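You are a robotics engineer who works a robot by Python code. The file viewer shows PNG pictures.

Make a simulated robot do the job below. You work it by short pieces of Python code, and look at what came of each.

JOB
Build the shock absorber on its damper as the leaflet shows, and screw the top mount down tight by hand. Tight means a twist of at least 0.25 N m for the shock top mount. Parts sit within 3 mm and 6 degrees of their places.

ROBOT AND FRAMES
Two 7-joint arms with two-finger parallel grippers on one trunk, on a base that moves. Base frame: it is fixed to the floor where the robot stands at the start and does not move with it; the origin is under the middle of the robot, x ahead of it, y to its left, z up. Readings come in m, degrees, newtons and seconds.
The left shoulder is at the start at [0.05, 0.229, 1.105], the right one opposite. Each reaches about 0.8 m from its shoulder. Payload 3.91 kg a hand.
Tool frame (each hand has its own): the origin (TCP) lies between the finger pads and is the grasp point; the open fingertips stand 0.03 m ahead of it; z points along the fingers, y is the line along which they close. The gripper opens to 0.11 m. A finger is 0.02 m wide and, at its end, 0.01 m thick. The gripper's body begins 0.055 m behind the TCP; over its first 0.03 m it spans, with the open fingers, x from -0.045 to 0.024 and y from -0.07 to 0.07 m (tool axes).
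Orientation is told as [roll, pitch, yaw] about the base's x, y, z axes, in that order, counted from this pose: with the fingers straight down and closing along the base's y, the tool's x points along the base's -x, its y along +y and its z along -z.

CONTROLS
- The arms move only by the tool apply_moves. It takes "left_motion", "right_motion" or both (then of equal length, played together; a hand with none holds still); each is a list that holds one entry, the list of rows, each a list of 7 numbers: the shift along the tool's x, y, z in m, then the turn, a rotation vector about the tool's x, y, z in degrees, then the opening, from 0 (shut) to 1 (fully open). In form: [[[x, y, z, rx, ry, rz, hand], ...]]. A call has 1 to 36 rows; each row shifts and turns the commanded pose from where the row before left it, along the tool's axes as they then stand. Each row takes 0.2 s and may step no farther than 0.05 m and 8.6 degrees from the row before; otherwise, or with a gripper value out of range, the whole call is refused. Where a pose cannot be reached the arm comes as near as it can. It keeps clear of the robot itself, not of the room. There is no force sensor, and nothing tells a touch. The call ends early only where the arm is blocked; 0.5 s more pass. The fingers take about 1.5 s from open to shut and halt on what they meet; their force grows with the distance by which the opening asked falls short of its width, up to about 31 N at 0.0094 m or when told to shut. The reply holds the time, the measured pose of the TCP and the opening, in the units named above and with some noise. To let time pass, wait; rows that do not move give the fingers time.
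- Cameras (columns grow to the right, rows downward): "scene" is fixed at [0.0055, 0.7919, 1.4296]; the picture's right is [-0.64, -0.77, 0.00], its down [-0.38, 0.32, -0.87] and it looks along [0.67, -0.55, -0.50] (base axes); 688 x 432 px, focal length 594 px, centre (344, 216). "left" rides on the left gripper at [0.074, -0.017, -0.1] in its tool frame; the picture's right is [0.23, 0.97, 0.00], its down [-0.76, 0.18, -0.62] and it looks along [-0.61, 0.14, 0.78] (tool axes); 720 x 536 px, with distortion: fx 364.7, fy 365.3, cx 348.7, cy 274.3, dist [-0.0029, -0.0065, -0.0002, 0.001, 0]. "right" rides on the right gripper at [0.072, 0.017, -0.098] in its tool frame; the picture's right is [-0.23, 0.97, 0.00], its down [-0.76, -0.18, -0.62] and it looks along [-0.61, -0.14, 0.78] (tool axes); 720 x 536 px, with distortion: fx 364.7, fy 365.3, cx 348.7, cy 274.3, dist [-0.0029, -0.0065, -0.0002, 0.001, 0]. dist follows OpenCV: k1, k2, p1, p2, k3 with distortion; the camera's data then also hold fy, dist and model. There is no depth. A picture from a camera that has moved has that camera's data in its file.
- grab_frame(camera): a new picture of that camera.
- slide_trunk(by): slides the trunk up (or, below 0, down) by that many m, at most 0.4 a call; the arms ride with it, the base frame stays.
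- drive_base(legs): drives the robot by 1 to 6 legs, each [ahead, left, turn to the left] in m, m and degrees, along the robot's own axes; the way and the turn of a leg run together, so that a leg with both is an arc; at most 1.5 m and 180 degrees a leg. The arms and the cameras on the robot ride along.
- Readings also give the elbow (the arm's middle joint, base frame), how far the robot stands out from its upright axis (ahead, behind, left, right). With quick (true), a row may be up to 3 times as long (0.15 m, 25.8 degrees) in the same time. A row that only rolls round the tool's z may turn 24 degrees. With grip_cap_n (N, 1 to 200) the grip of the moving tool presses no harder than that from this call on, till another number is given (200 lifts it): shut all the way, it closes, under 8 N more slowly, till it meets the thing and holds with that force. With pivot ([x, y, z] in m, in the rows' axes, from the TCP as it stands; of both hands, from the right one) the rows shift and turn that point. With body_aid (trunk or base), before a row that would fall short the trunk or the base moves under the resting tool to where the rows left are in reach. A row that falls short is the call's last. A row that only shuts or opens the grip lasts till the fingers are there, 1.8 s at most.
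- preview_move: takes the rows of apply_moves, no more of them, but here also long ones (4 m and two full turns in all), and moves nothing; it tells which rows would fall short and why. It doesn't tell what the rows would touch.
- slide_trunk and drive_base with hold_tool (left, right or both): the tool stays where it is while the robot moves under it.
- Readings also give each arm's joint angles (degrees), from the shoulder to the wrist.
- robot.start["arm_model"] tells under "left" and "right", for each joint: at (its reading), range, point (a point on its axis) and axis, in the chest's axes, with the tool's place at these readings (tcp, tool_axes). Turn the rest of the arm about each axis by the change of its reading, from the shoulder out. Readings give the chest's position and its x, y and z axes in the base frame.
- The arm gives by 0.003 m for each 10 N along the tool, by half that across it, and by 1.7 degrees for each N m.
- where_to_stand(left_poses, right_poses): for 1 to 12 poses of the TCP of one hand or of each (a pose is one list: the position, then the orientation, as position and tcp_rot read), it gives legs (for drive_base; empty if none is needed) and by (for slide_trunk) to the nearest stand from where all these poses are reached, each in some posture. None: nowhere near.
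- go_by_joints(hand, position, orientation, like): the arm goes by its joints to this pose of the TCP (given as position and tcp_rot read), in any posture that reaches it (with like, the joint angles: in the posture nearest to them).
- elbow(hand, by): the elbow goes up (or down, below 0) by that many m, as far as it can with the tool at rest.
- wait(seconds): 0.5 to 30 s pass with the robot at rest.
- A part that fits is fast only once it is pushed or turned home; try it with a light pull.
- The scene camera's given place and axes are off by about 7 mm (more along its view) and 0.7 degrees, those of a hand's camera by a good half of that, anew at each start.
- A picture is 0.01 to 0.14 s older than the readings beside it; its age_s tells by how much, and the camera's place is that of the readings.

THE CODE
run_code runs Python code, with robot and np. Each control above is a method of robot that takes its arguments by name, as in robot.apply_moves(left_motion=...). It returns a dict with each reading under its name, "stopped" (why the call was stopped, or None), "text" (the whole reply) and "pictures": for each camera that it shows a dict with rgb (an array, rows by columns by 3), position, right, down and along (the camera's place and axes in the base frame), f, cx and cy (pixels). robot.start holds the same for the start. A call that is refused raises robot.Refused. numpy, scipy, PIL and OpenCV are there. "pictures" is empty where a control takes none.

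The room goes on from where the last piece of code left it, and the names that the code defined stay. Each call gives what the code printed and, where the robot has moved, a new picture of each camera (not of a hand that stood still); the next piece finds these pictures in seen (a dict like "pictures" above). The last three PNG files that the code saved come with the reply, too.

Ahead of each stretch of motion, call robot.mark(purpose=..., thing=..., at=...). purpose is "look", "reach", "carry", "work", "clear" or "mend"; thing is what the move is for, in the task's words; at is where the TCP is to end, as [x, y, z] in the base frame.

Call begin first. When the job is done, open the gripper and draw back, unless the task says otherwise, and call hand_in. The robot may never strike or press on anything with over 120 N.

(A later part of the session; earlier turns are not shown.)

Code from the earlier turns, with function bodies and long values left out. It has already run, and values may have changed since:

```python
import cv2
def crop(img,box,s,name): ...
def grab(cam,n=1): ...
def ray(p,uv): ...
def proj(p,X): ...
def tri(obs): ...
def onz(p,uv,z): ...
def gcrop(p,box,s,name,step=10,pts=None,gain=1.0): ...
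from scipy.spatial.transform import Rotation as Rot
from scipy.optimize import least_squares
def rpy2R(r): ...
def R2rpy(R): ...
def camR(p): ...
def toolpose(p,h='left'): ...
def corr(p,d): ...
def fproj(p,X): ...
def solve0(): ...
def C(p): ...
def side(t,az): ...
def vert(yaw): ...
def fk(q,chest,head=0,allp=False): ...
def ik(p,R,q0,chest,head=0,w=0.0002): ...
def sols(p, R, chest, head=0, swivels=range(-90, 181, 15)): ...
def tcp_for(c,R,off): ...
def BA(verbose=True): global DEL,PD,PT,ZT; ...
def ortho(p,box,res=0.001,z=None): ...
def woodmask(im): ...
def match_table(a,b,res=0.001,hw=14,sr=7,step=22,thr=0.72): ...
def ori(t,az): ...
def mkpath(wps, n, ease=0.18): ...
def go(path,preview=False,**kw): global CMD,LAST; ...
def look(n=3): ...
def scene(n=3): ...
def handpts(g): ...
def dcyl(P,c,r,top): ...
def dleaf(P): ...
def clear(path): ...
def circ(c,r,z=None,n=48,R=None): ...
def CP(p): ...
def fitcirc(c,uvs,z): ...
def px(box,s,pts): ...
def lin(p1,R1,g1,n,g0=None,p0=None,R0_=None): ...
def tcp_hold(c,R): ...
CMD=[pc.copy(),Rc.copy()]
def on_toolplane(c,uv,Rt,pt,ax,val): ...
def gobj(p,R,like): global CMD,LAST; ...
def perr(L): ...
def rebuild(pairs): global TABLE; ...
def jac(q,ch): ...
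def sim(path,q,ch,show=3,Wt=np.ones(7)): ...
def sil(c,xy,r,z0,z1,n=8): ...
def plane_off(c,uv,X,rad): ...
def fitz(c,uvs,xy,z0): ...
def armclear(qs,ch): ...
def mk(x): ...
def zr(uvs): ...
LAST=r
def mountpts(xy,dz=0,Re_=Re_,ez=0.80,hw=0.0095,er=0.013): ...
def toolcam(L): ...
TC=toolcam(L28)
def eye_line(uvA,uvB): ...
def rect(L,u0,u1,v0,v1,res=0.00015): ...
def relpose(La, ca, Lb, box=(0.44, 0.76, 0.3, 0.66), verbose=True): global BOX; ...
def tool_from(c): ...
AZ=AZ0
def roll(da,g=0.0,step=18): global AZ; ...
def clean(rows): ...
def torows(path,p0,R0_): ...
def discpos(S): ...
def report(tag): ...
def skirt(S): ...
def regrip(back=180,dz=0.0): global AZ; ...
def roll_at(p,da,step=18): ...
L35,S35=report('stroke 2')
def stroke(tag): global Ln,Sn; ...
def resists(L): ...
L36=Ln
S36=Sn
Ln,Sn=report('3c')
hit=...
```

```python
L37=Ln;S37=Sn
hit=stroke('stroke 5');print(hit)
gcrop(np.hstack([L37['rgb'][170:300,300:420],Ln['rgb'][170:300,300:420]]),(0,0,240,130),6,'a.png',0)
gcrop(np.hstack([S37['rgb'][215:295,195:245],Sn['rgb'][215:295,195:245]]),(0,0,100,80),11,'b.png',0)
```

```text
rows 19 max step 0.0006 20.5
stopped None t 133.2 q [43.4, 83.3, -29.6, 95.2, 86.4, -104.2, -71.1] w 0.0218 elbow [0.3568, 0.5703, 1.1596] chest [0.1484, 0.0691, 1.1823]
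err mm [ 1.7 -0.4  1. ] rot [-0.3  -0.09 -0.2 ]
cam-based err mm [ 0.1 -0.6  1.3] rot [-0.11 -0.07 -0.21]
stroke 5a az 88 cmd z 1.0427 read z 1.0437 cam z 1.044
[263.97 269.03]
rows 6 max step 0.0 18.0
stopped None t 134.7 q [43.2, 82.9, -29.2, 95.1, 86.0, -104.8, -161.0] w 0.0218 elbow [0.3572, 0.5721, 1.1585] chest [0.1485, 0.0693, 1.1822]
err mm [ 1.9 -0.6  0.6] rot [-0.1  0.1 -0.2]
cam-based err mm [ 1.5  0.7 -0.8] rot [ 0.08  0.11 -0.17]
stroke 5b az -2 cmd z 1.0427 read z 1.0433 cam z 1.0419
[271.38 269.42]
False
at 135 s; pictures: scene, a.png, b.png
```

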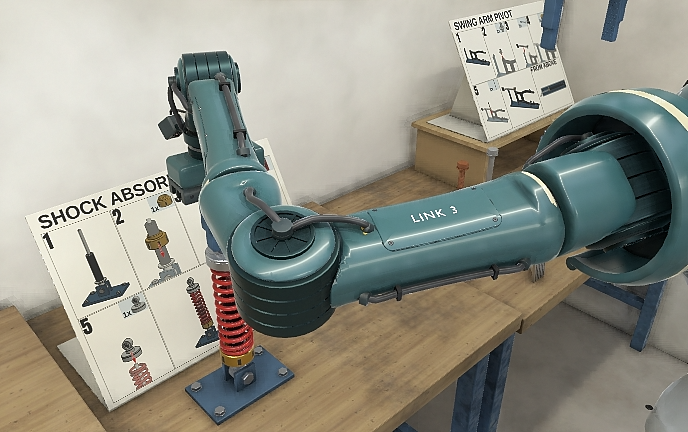

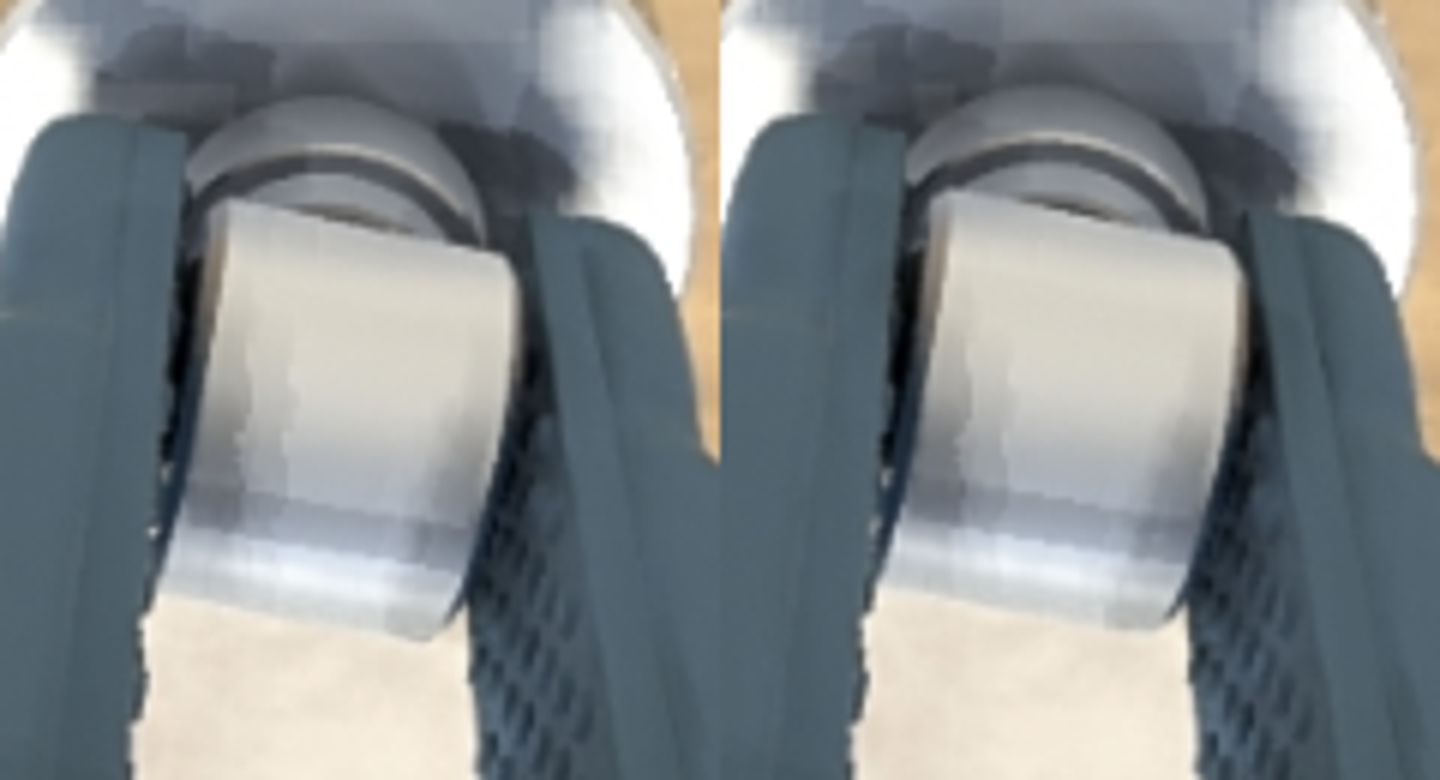

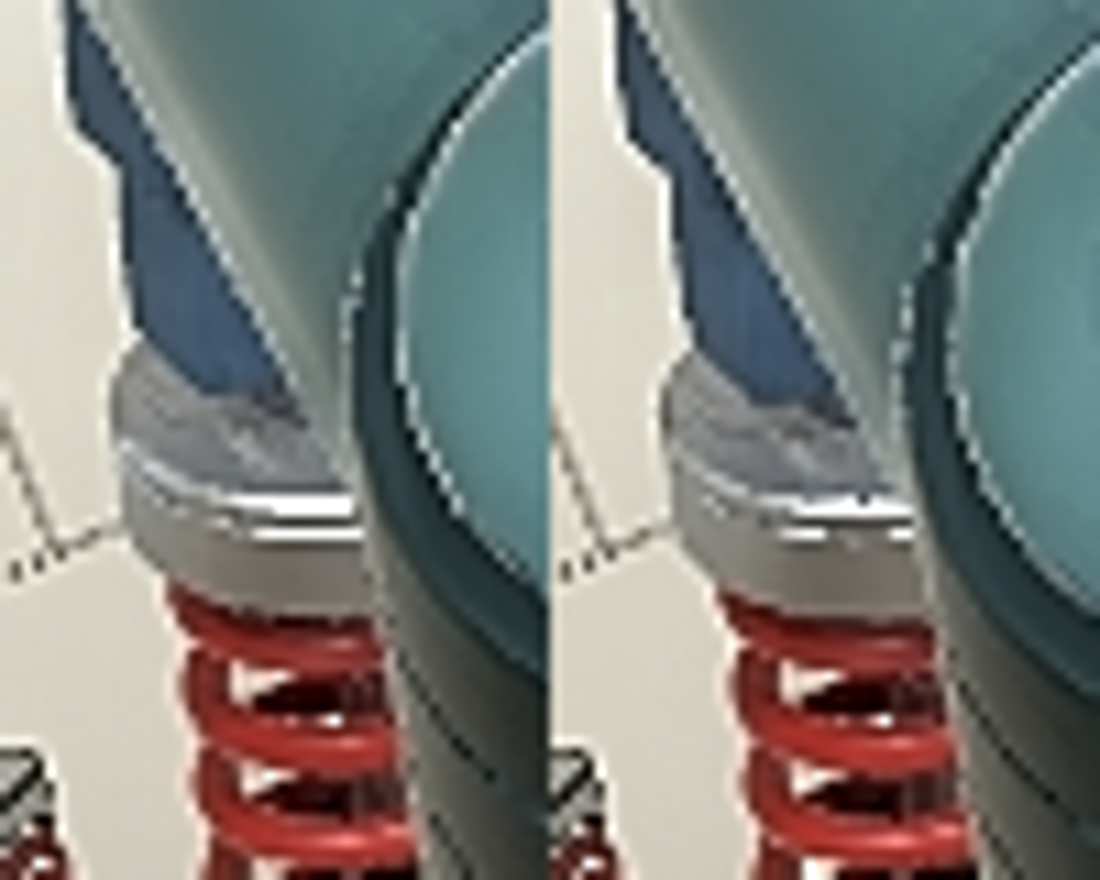

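```python
def stroke_fine(tag,piece=45):
    global Ln,Sn
    path=regrip(180,-0.0006);path+=roll_at(path[-1][0],-piece,15)
    go(path)
    for k in range(int(180/piece)):
        if k: go(roll(-piece,0.0,15))
        Ln,Sn=report(tag+str(k));print(skirt(Sn))
        if resists(Ln): return True
    return False
L38=Ln;S38=Sn
hit=stroke_fine('stroke 6.');print(hit)
gcrop(np.hstack([L38['rgb'][170:300,300:420],Ln['rgb'][170:300,300:420]]),(0,0,240,130),6,'a.png',0)
gcrop(np.hstack([S38['rgb'][215:295,195:245],Sn['rgb'][215:295,195:245]]),(0,0,100,80),11,'b.png',0)
```

```text
rows 17 max step 0.0006 20.5
stopped None t 140.4 q [39.5, 82.8, -25.7, 95.5, 85.6, -104.4, -25.9] w 0.0218 elbow [0.3537, 0.5706, 1.1611] chest [0.1493, 0.0687, 1.1843]
err mm [ 1.4 -0.3  1.5] rot [ 0.07 -0.07 -0.1 ]
cam-based err mm [ 0.3 -0.4  0.5] rot [0.03 0.05 0.02]
stroke 6.0 az 133 cmd z 1.0421 read z 1.0436 cam z 1.0426
[271.58 269.4 ]
rows 4 max step 0.0 15.0
stopped None t 141.7 q [39.5, 82.7, -25.7, 95.3, 85.6, -104.4, -71.2] w 0.0218 elbow [0.3555, 0.5716, 1.1568] chest [0.1492, 0.0685, 1.1844]
err mm [ 1.7 -0.2  1.4] rot [ 0.1 -0.1 -0.3]
cam-based err mm [0.5 0.2 0.2] rot [ 0.02  0.07 -0.24]
stroke 6.1 az 88 cmd z 1.0421 read z 1.0435 cam z 1.0423
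[270.36 269.42]
rows 4 max step 0.0 15.0
stopped None t 142.9 q [39.6, 82.6, -25.7, 95.2, 85.5, -104.5, -116.3] w 0.0218 elbow [0.3555, 0.5716, 1.1568] chest [0.1492, 0.0685, 1.1844]
err mm [ 2.  -0.3  1.2] rot [-0.07 -0.07 -0.3 ]
cam-based err mm [ 0.9 -0.7 -0.6] rot [ 0.07 -0.09 -0.27]
stroke 6.2 az 43 cmd z 1.0421 read z 1.0433 cam z 1.0415
[271.82 269.58]
rows 4 max step 0.0 15.0
stopped None t 144.0 q [39.5, 82.8, -25.8, 95.4, 85.6, -104.1, -160.8] w 0.0218 elbow [0.3552, 0.5711, 1.1591] chest [0.1494, 0.0683, 1.1844]
err mm [ 1.6 -0.8 -0. ] rot [-0.01 -0.2   0.1 ]
cam-based err mm [2.6 0.1 0.7] rot [ 0.08 -0.19  0.02]
stroke 6.3 az -2 cmd z 1.0421 read z 1.0421 cam z 1.0428
[271.97 269.71]
False
at 144 s; pictures: scene, a.png, b.png
```

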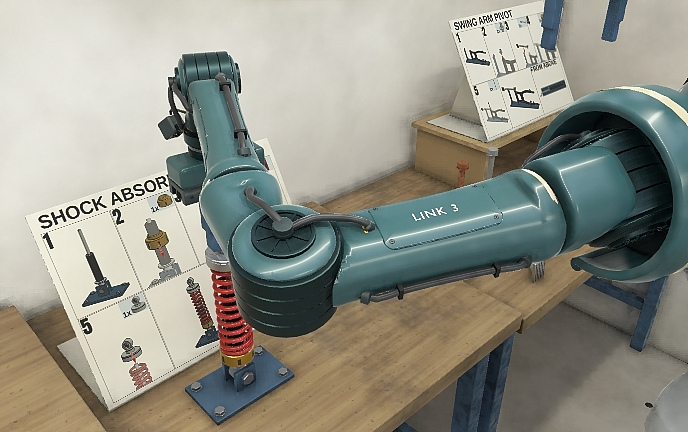

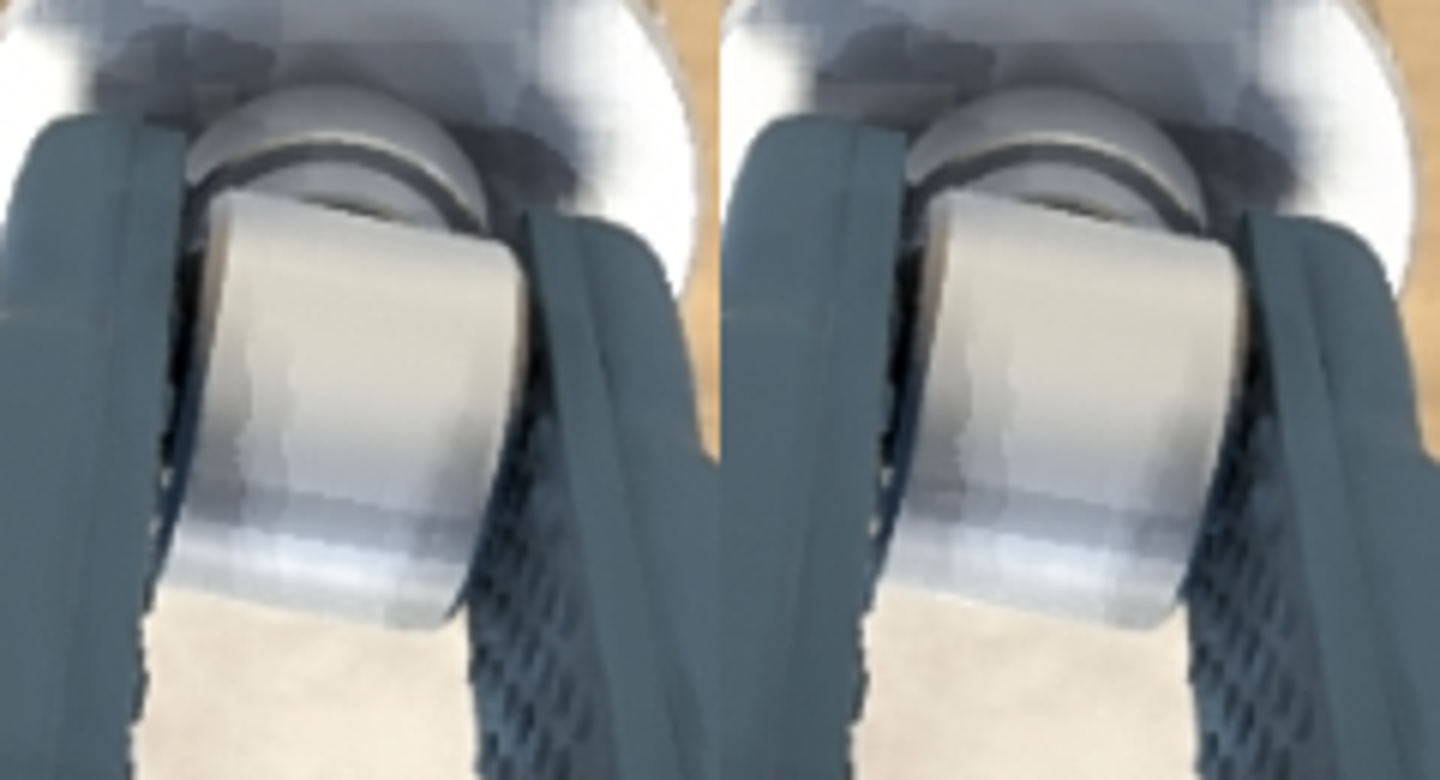

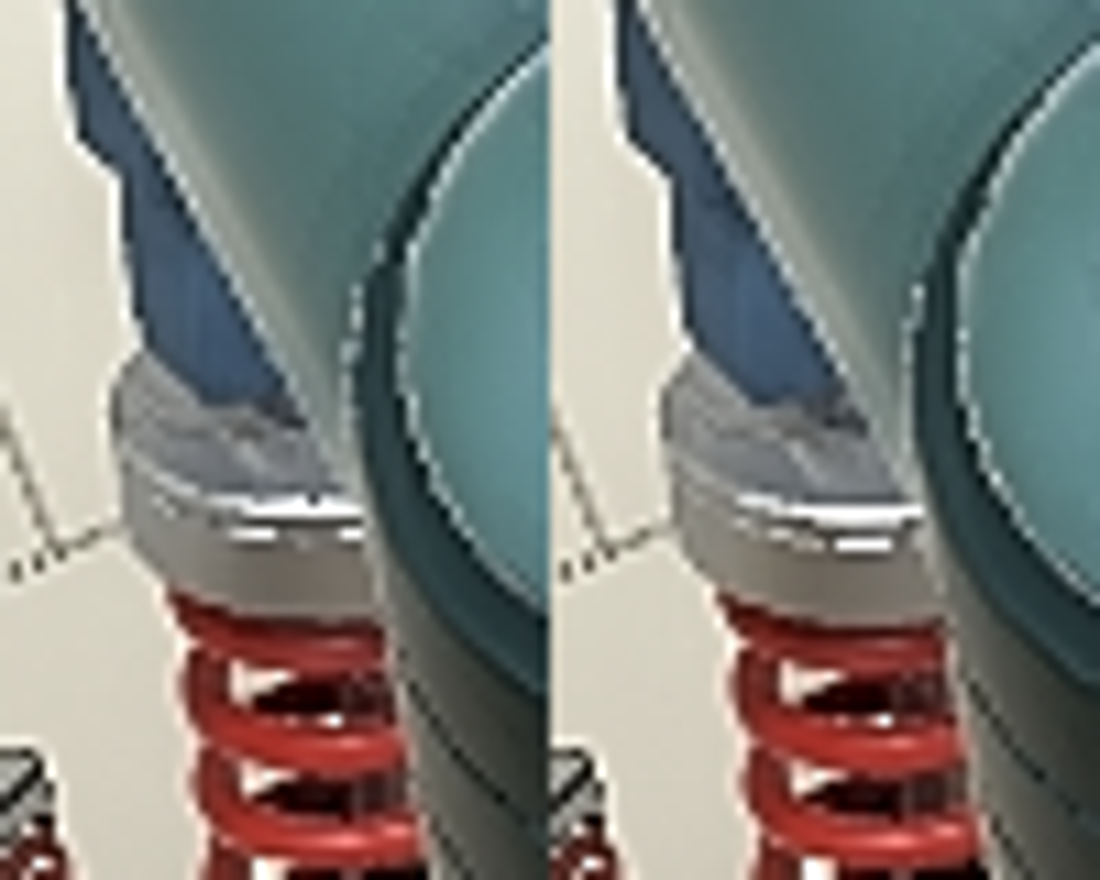

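```python
L39=Ln;S39=Sn
hit=stroke_fine('stroke 7.',60);print(hit)
gcrop(np.hstack([L39['rgb'][170:300,300:420],Ln['rgb'][170:300,300:420]]),(0,0,240,130),6,'a.png',0)
gcrop(np.hstack([S39['rgb'][215:295,195:245],Sn['rgb'][215:295,195:245]]),(0,0,100,80),11,'b.png',0)
```

```text
rows 18 max step 0.0006 20.5
stopped None t 149.8 q [36.6, 82.2, -22.8, 95.4, 84.9, -104.6, -41.1] w 0.0218 elbow [0.3567, 0.5704, 1.1583] chest [0.1488, 0.0695, 1.1882]
err mm [ 0.4 -0.5  2.4] rot [ 0.18  0.09 -0.1 ]
cam-based err mm [0.5 1.2 0.7] rot [ 0.04  0.14 -0.11]
stroke 7.0 az 118 cmd z 1.0415 read z 1.0439 cam z 1.0422
[266.27 269.7 ]
rows 5 max step 0.0 15.0
stopped None t 151.1 q [36.7, 82.5, -23.2, 95.6, 84.9, -104.1, -100.9] w 0.0218 elbow [0.3528, 0.5708, 1.1585] chest [0.1492, 0.0694, 1.1882]
err mm [1.9 0.4 1. ] rot [ 0.25 -0.16  0.  ]
cam-based err mm [2.9 0.2 0.8] rot [ 0.19 -0.08  0.06]
stroke 7.1 az 58 cmd z 1.0415 read z 1.0425 cam z 1.0423
[264.86 269.8 ]
rows 5 max step 0.0 15.0
stopped None t 152.4 q [36.9, 82.5, -23.4, 95.6, 85.1, -103.7, -161.0] w 0.0218 elbow [0.3528, 0.5708, 1.1585] chest [0.1489, 0.0691, 1.1882]
err mm [ 1.9 -0.6 -0.6] rot [-0.01 -0.4  -0.1 ]
cam-based err mm [ 1.6 -0.2  0.3] rot [ 0.15 -0.48 -0.01]
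stroke 7.2 az -2 cmd z 1.0415 read z 1.0409 cam z 1.0418
[264.98 269.91]
False
at 152 s; pictures: scene, a.png, b.png
```

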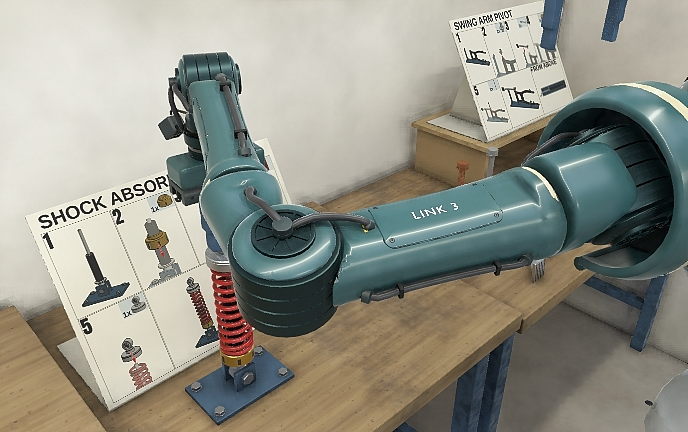

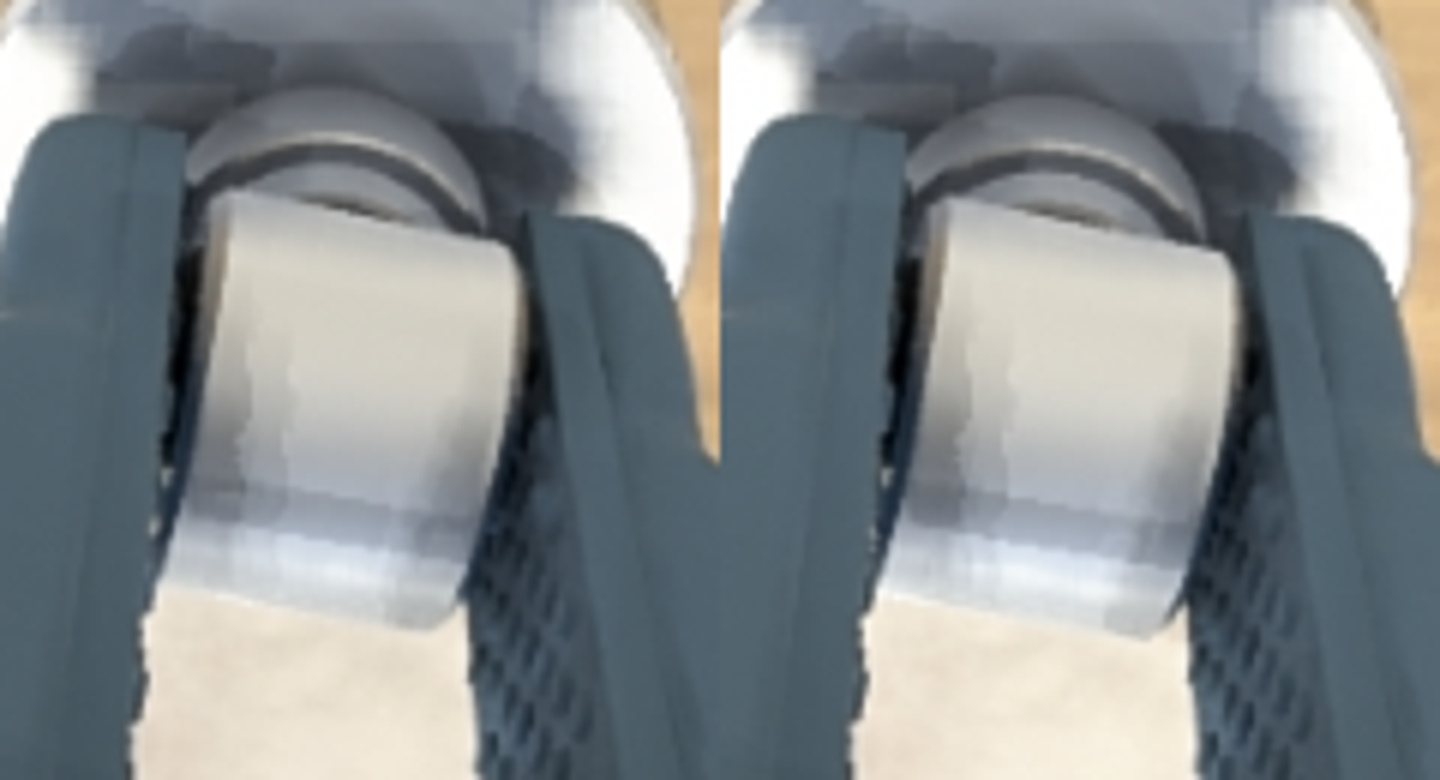

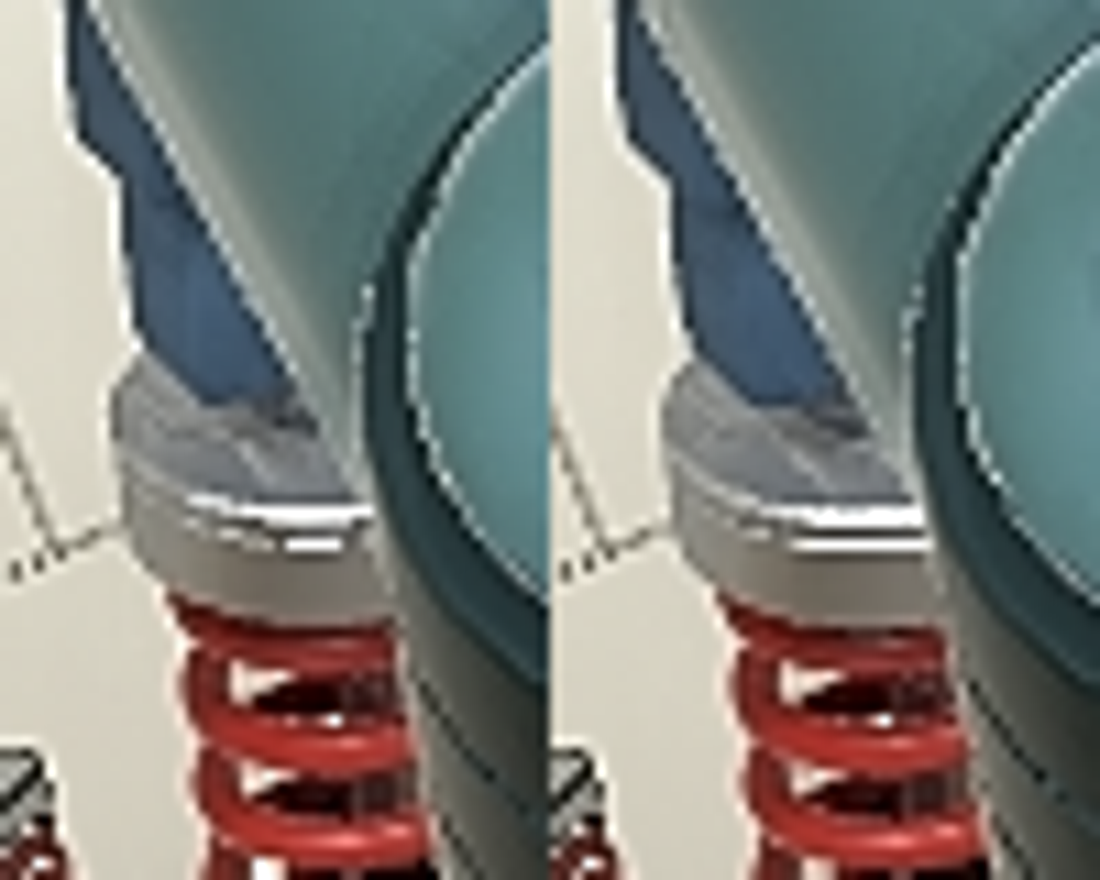

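```python
L40=Ln;S40=Sn
hit=stroke_fine('stroke 8.',45);print(hit)
gcrop(np.hstack([L40['rgb'][170:300,300:420],Ln['rgb'][170:300,300:420]]),(0,0,240,130),6,'a.png',0)
gcrop(np.hstack([S40['rgb'][215:295,195:245],Sn['rgb'][215:295,195:245]]),(0,0,100,80),11,'b.png',0)
```

```text
rows 17 max step 0.0006 20.5
stopped None t 158.0 q [34.8, 81.8, -21.1, 95.4, 84.5, -104.4, -26.0] w 0.0218 elbow [0.356, 0.5701, 1.1563] chest [0.149, 0.068, 1.1896]
err mm [ 1.1 -0.4  1.5] rot [-0.07 -0.07  0.  ]
cam-based err mm [ 1.5 -0.3  2.3] rot [-0.04 -0.    0.06]
stroke 8.0 az 133 cmd z 1.0409 read z 1.0424 cam z 1.0432
[272.03 270.11]
rows 4 max step 0.0 15.0
stopped None t 159.1 q [34.9, 82.2, -21.5, 95.6, 84.8, -104.1, -70.9] w 0.0218 elbow [0.3534, 0.57, 1.1606] chest [0.1495, 0.068, 1.1896]
err mm [ 1.1 -0.4  1.4] rot [-0.2   0.01  0.  ]
cam-based err mm [1.3 0.1 0.8] rot [ 0.02 -0.03  0.12]
stroke 8.1 az 88 cmd z 1.0409 read z 1.0423 cam z 1.0417
[272.07 270.34]
rows 4 max step 0.0 15.0
stopped None t 160.2 q [35.2, 82.2, -21.8, 95.5, 84.9, -104.0, -116.1] w 0.0218 elbow [0.3534, 0.57, 1.1606] chest [0.1485, 0.0686, 1.1907]
err mm [ 1.2 -0.4  1.2] rot [-0.07  0.07 -0.3 ]
cam-based err mm [1.2 0.7 1.6] rot [ 0.03  0.07 -0.13]
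stroke 8.2 az 43 cmd z 1.0409 read z 1.0421 cam z 1.0425
[272.17 270.36]
rows 4 max step 0.0 15.0
stopped None t 161.3 q [35.3, 82.5, -22.2, 95.7, 85.0, -103.6, -160.8] w 0.0218 elbow [0.3531, 0.5718, 1.1601] chest [0.1484, 0.0686, 1.1907]
err mm [ 1.1 -0.4  1.1] rot [-0.11 -0.3   0.1 ]
cam-based err mm [ 1.3 -1.3  1. ] rot [-0.04 -0.26  0.13]
stroke 8.3 az -2 cmd z 1.0409 read z 1.042 cam z 1.0419
[270.89 270.4 ]
False
at 161 s; pictures: scene, a.png, b.png
```

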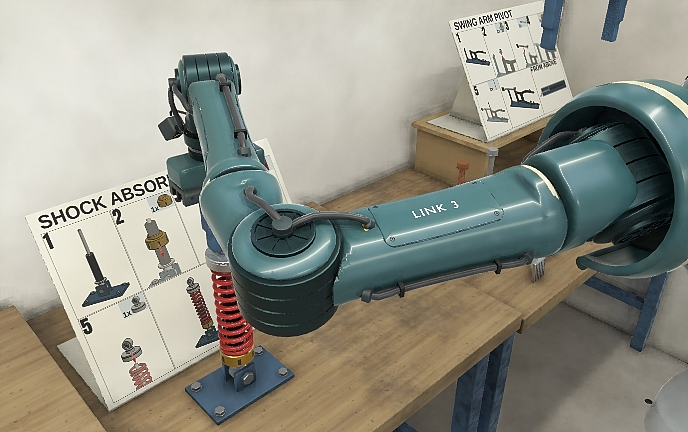

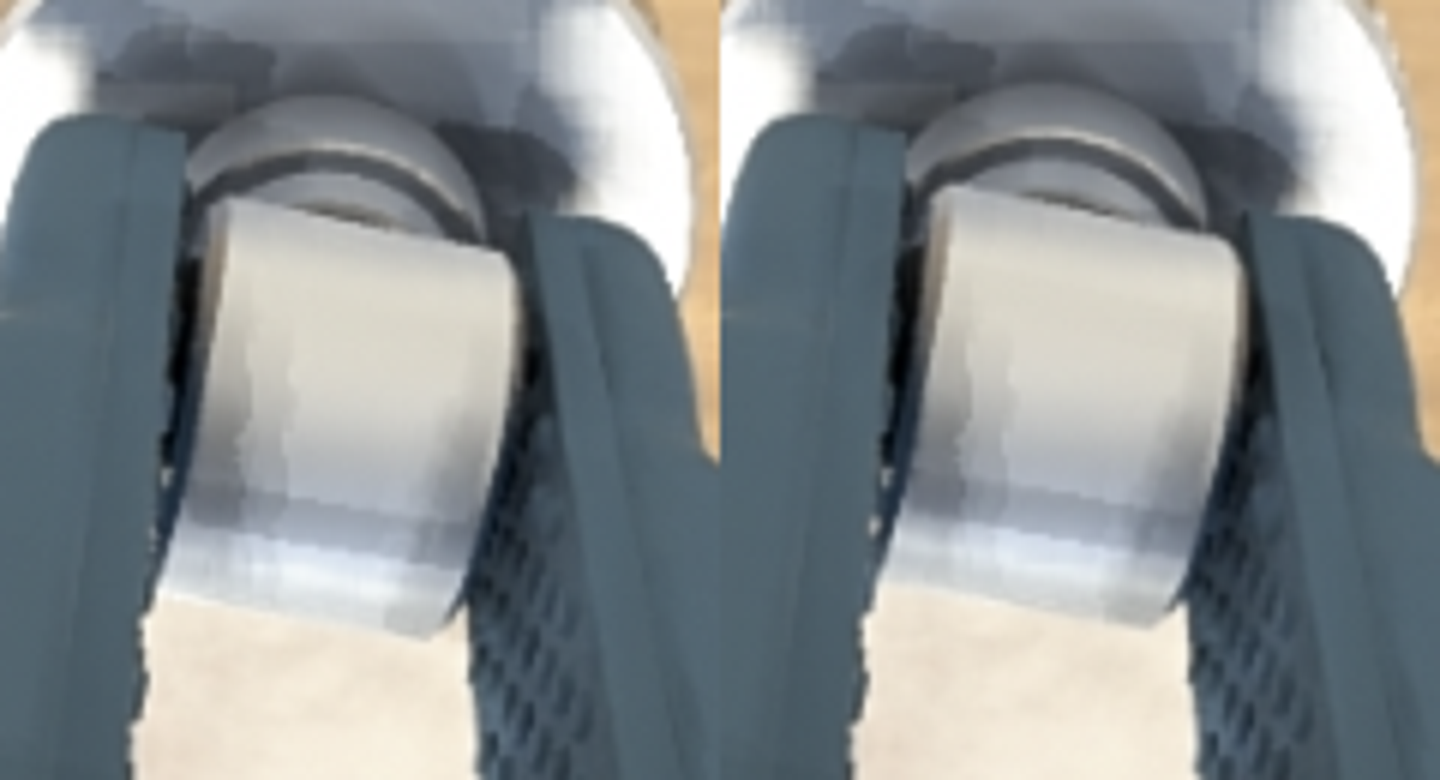

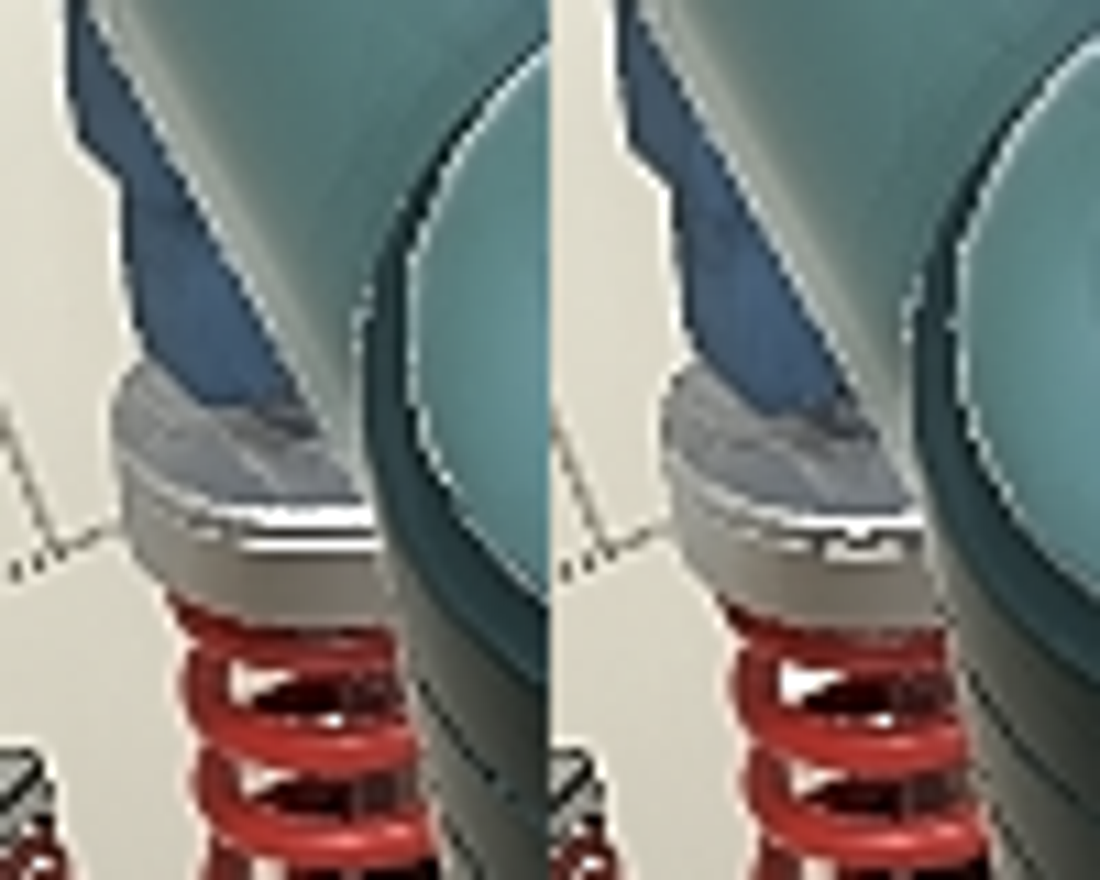

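```python
L41=Ln;S41=Sn
hit=stroke_fine('stroke 9.',60);print(hit)
gcrop(np.hstack([L41['rgb'][170:300,300:420],Ln['rgb'][170:300,300:420]]),(0,0,240,130),6,'a.png',0)
gcrop(np.hstack([S41['rgb'][215:295,195:245],Sn['rgb'][215:295,195:245]]),(0,0,100,80),11,'b.png',0)
```

```text
rows 18 max step 0.0006 20.5
stopped None t 167.1 q [33.0, 81.7, -19.3, 95.6, 84.2, -104.6, -41.1] w 0.0218 elbow [0.3503, 0.5715, 1.159] chest [0.1483, 0.0688, 1.1907]
err mm [1.3 0.6 1.5] rot [ 0.05 -0.09 -0.1 ]
cam-based err mm [0.  0.5 0.6] rot [ 0.12  0.09 -0.06]
stroke 9.0 az 118 cmd z 1.0403 read z 1.0418 cam z 1.0409
[273.2  270.52]
rows 5 max step 0.0 15.0
stopped None t 168.4 q [33.9, 81.7, -20.1, 95.5, 84.1, -104.4, -101.1] w 0.0218 elbow [0.3551, 0.5714, 1.1586] chest [0.1485, 0.069, 1.1907]
err mm [ 2.   0.6 -0.2] rot [-0.02 -0.22 -0.1 ]
cam-based err mm [1.2 0.6 1.2] rot [ 0.25 -0.02 -0.04]
stroke 9.1 az 58 cmd z 1.0403 read z 1.0401 cam z 1.0415
[268.86 270.68]
rows 5 max step 0.0 15.0
stopped None t 169.9 q [34.0, 82.2, -20.7, 95.7, 84.6, -103.6, -161.3] w 0.0218 elbow [0.3549, 0.5664, 1.162] chest [0.1486, 0.0684, 1.1907]
err mm [ 2.1 -0.5 -0. ] rot [-0.01 -0.3  -0.2 ]
cam-based err mm [ 2.  -0.2  1.3] rot [ 0.06 -0.5  -0.3 ]
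stroke 9.2 az -2 cmd z 1.0403 read z 1.0403 cam z 1.0416
[267.42 270.64]
False
at 170 s; pictures: scene, a.png, b.png
```

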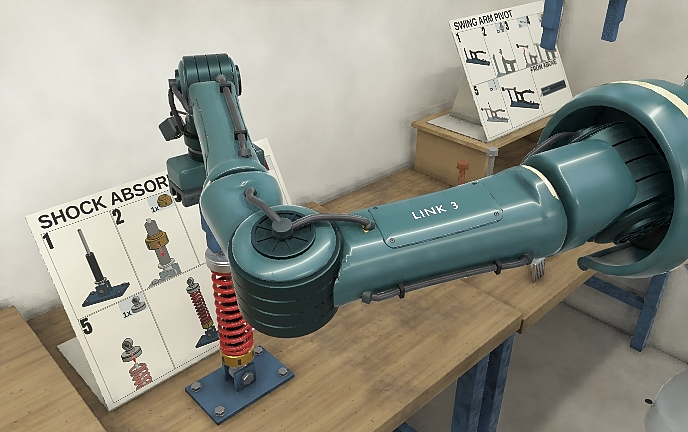

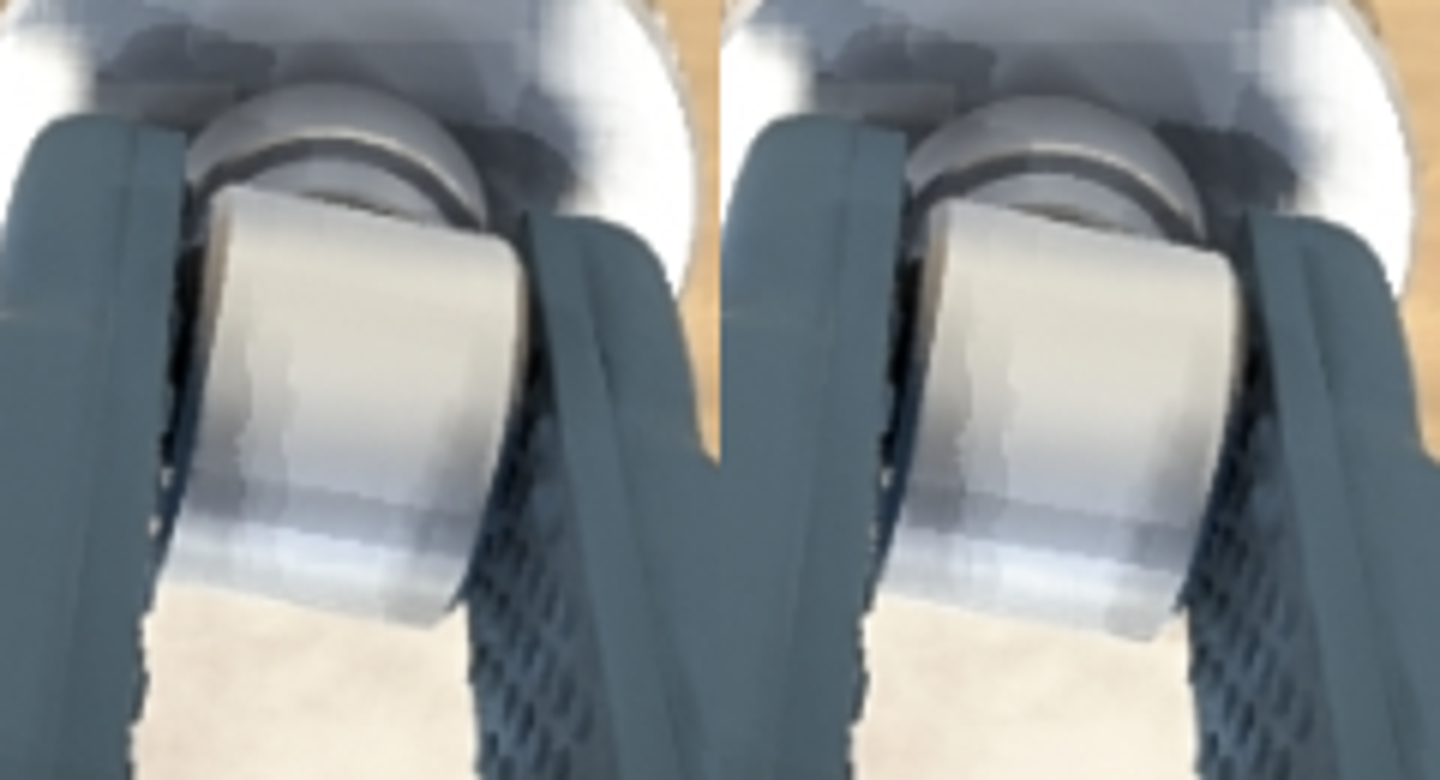

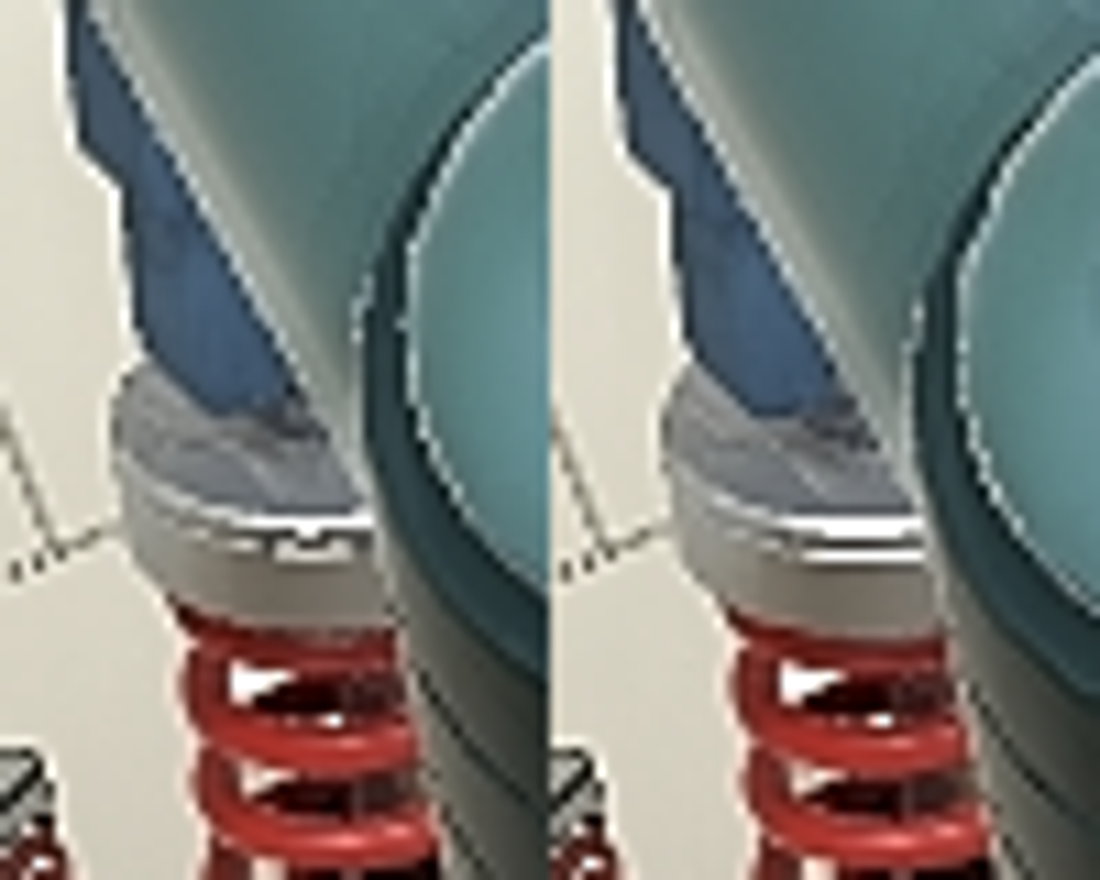

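```python
L42=Ln;S42=Sn
hit=stroke_fine('stroke 10.',45);print(hit)
gcrop(np.hstack([L42['rgb'][170:300,300:420],Ln['rgb'][170:300,300:420]]),(0,0,240,130),6,'a.png',0)
gcrop(np.hstack([S42['rgb'][215:295,195:245],Sn['rgb'][215:295,195:245]]),(0,0,100,80),11,'b.png',0)
```

```text
rows 17 max step 0.0006 20.5
stopped None t 175.5 q [35.1, 82.0, -21.6, 95.5, 84.6, -104.3, -25.6] w 0.0218 elbow [0.355, 0.5721, 1.1608] chest [0.1479, 0.0691, 1.1878]
err mm [-0.1  0.4  1.1] rot [0.07 0.07 0.4 ]
cam-based err mm [ 0.8 -0.7  0.9] rot [0.06 0.02 0.35]
stroke 10.0 az 133 cmd z 1.0397 read z 1.0408 cam z 1.0406
[265.97 270.75]
rows 4 max step 0.0 15.0
stopped None t 176.9 q [35.4, 82.0, -22.0, 95.9, 84.7, -104.0, -70.5] w 0.0266 elbow [0.355, 0.5721, 1.1608] chest [0.1482, 0.0683, 1.1882]
err mm [ 1.2 -3.5  0.9] rot [-0.01 -0.2   0.  ]
cam-based err mm [ 1.1 -3.3  1.4] rot [-0.03 -0.21 -0.04]
stroke 10.1 az 88 cmd z 1.0397 read z 1.0406 cam z 1.0411
[265.97 270.77]
True
at 177 s; pictures: scene, left, a.png, b.png
```

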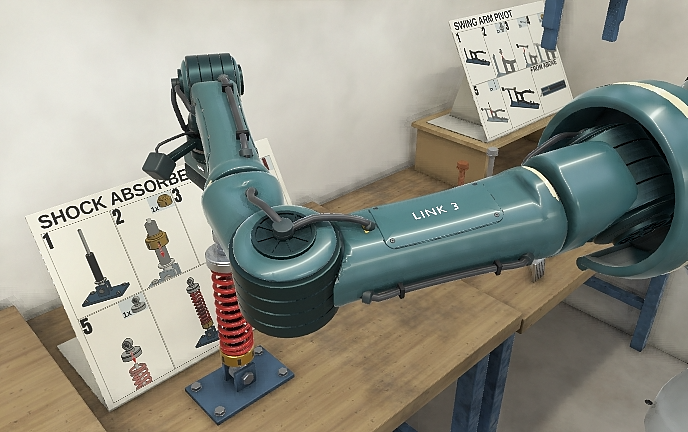

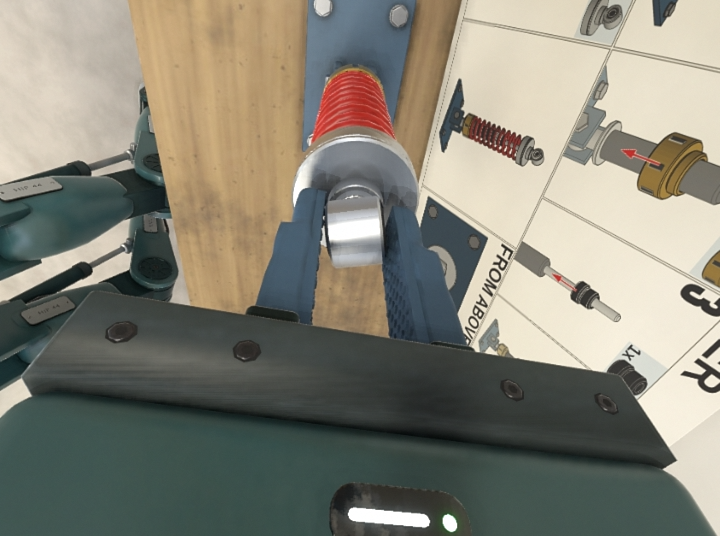

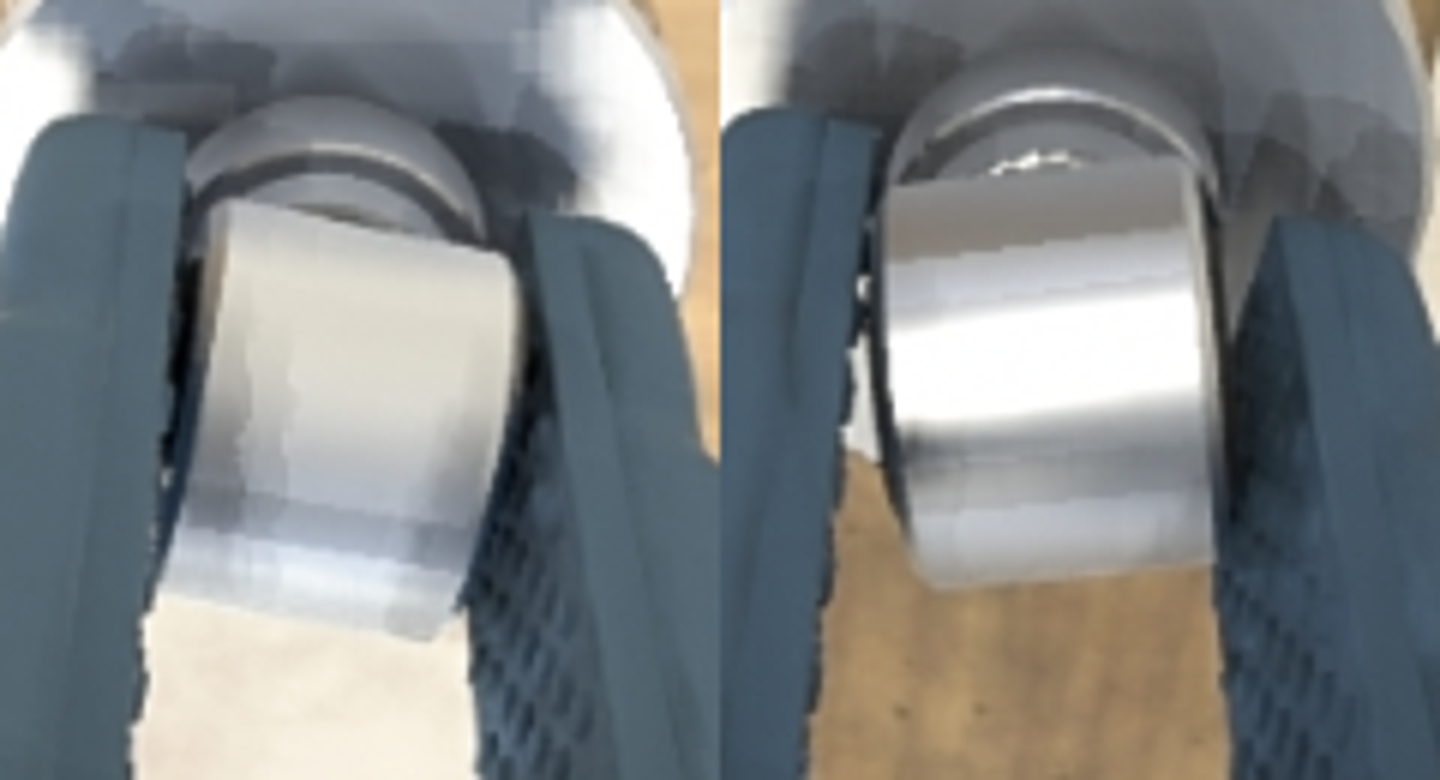

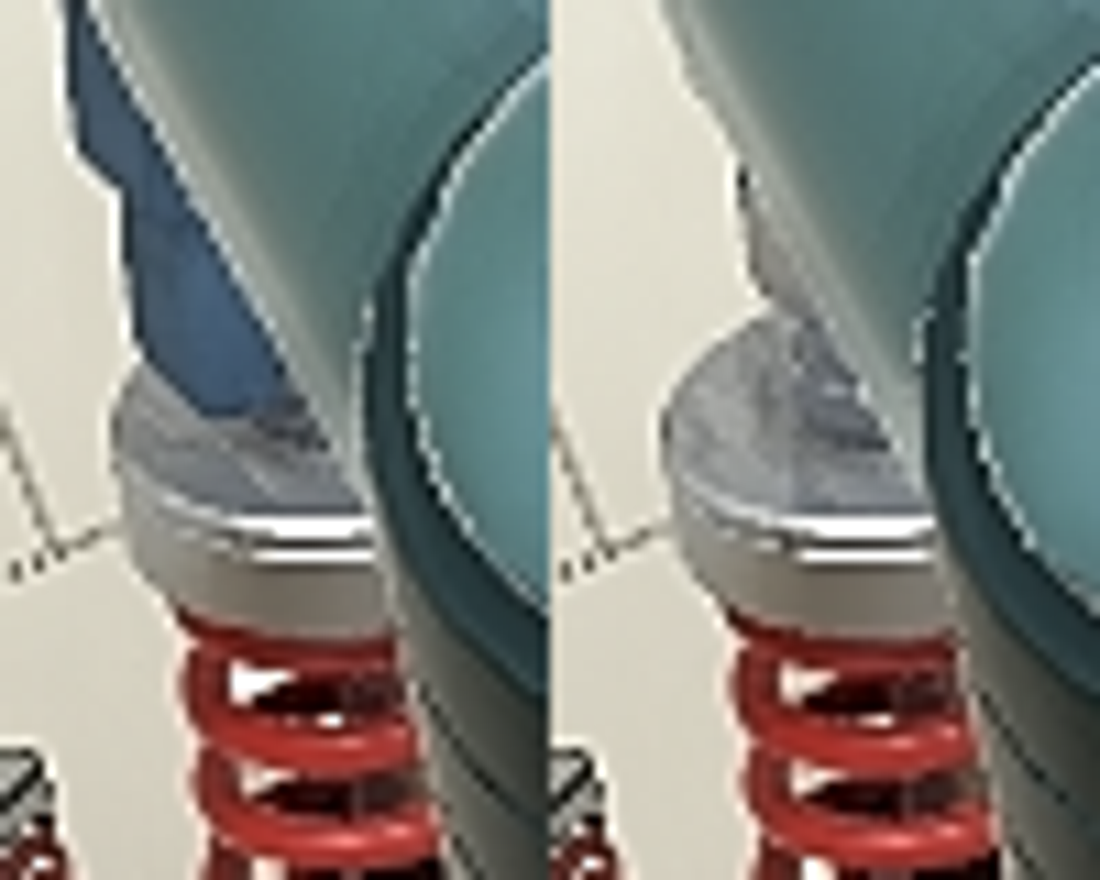

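```python
def ang(pts):
    a,b2=[onz(TC,uv,0.016) for uv in px((300,170),6,pts)];d=b2-a;return np.degrees(np.arctan2(d[0],d[1]))
print('square',ang([(230,197),(505,252)]),ang([(170,598),(430,640)]))
print('now',ang([(170,186),(465,157)]),ang([(210,590),(490,563)]))
def eye_twist(L,show=False):
    # direction of the eye's far silhouette edge, in degrees from the closing axis
    g=cv2.GaussianBlur(L['rgb'].astype(np.float32),(0,0),0.7);pts=[]
    for u in range(338,370):
        col=g[255:285,u];sat=col[:,0]-col[:,2];d=np.diff(sat);k=int(d.argmax())
        if 0<k<len(d)-1: pts.append((u+0.5,255+k+1+(d[k+1]-d[k-1])/2/(2*d[k]-d[k+1]-d[k-1])))
    P=np.array([onz(TC,uv,0.016) for uv in pts]);s=least_squares(lambda x:(x[0]*P[:,1]+x[1]-P[:,0])/1e-4,[0,P[:,0].mean()],loss='soft_l1')
    return round(float(np.degrees(np.arctan(s.x[0]))),1),round(float(np.median(abs(s.fun))),2)
print(eye_twist(L36),eye_twist(L42),eye_twist(Ln))
```

```text
square 0.45800465119430267 1.4466954141372856
now 19.141370097709157 20.015393436883002
(0.1, 0.13) (0.1, 0.35) (20.1, 0.25)
at 177 s; pictures: none, as the robot has not moved
```

```python
p=CMD[0].copy()
path=[(p,side(0,AZ),0.36)]+[(p,R,0.36) for _,R,g in roll(20,0.36,10)]
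path+=[(p,side(0,AZ),0.36),(p,side(0,AZ),0.0)]
path+=roll_at(p,-10,4)
go(path,grip_cap_n=200);Ln,Sn=report('tighten 1');print(eye_twist(Ln),skirt(Sn))
gcrop(np.hstack([L42['rgb'][170:300,300:420],Ln['rgb'][170:300,300:420]]),(0,0,240,130),6,'a.png',0)
```

```text
rows 10 max step 0.0 10.0
stopped None t 180.0 q [34.9, 82.3, -21.6, 95.7, 84.7, -103.9, -59.8] w 0.0228 elbow [0.3518, 0.5715, 1.161] chest [0.1484, 0.0687, 1.1882]
err mm [ 1.3 -0.4  1. ] rot [ 0.11 -0.08  1.2 ]
cam-based err mm [ 0.7 -0.8  0.6] rot [ 0.15 -0.12  1.2 ]
tighten 1 az 98 cmd z 1.0397 read z 1.0407 cam z 1.0403
(5.1, 0.78) [265.96 270.76]
at 180 s; pictures: scene, left, a.png
```

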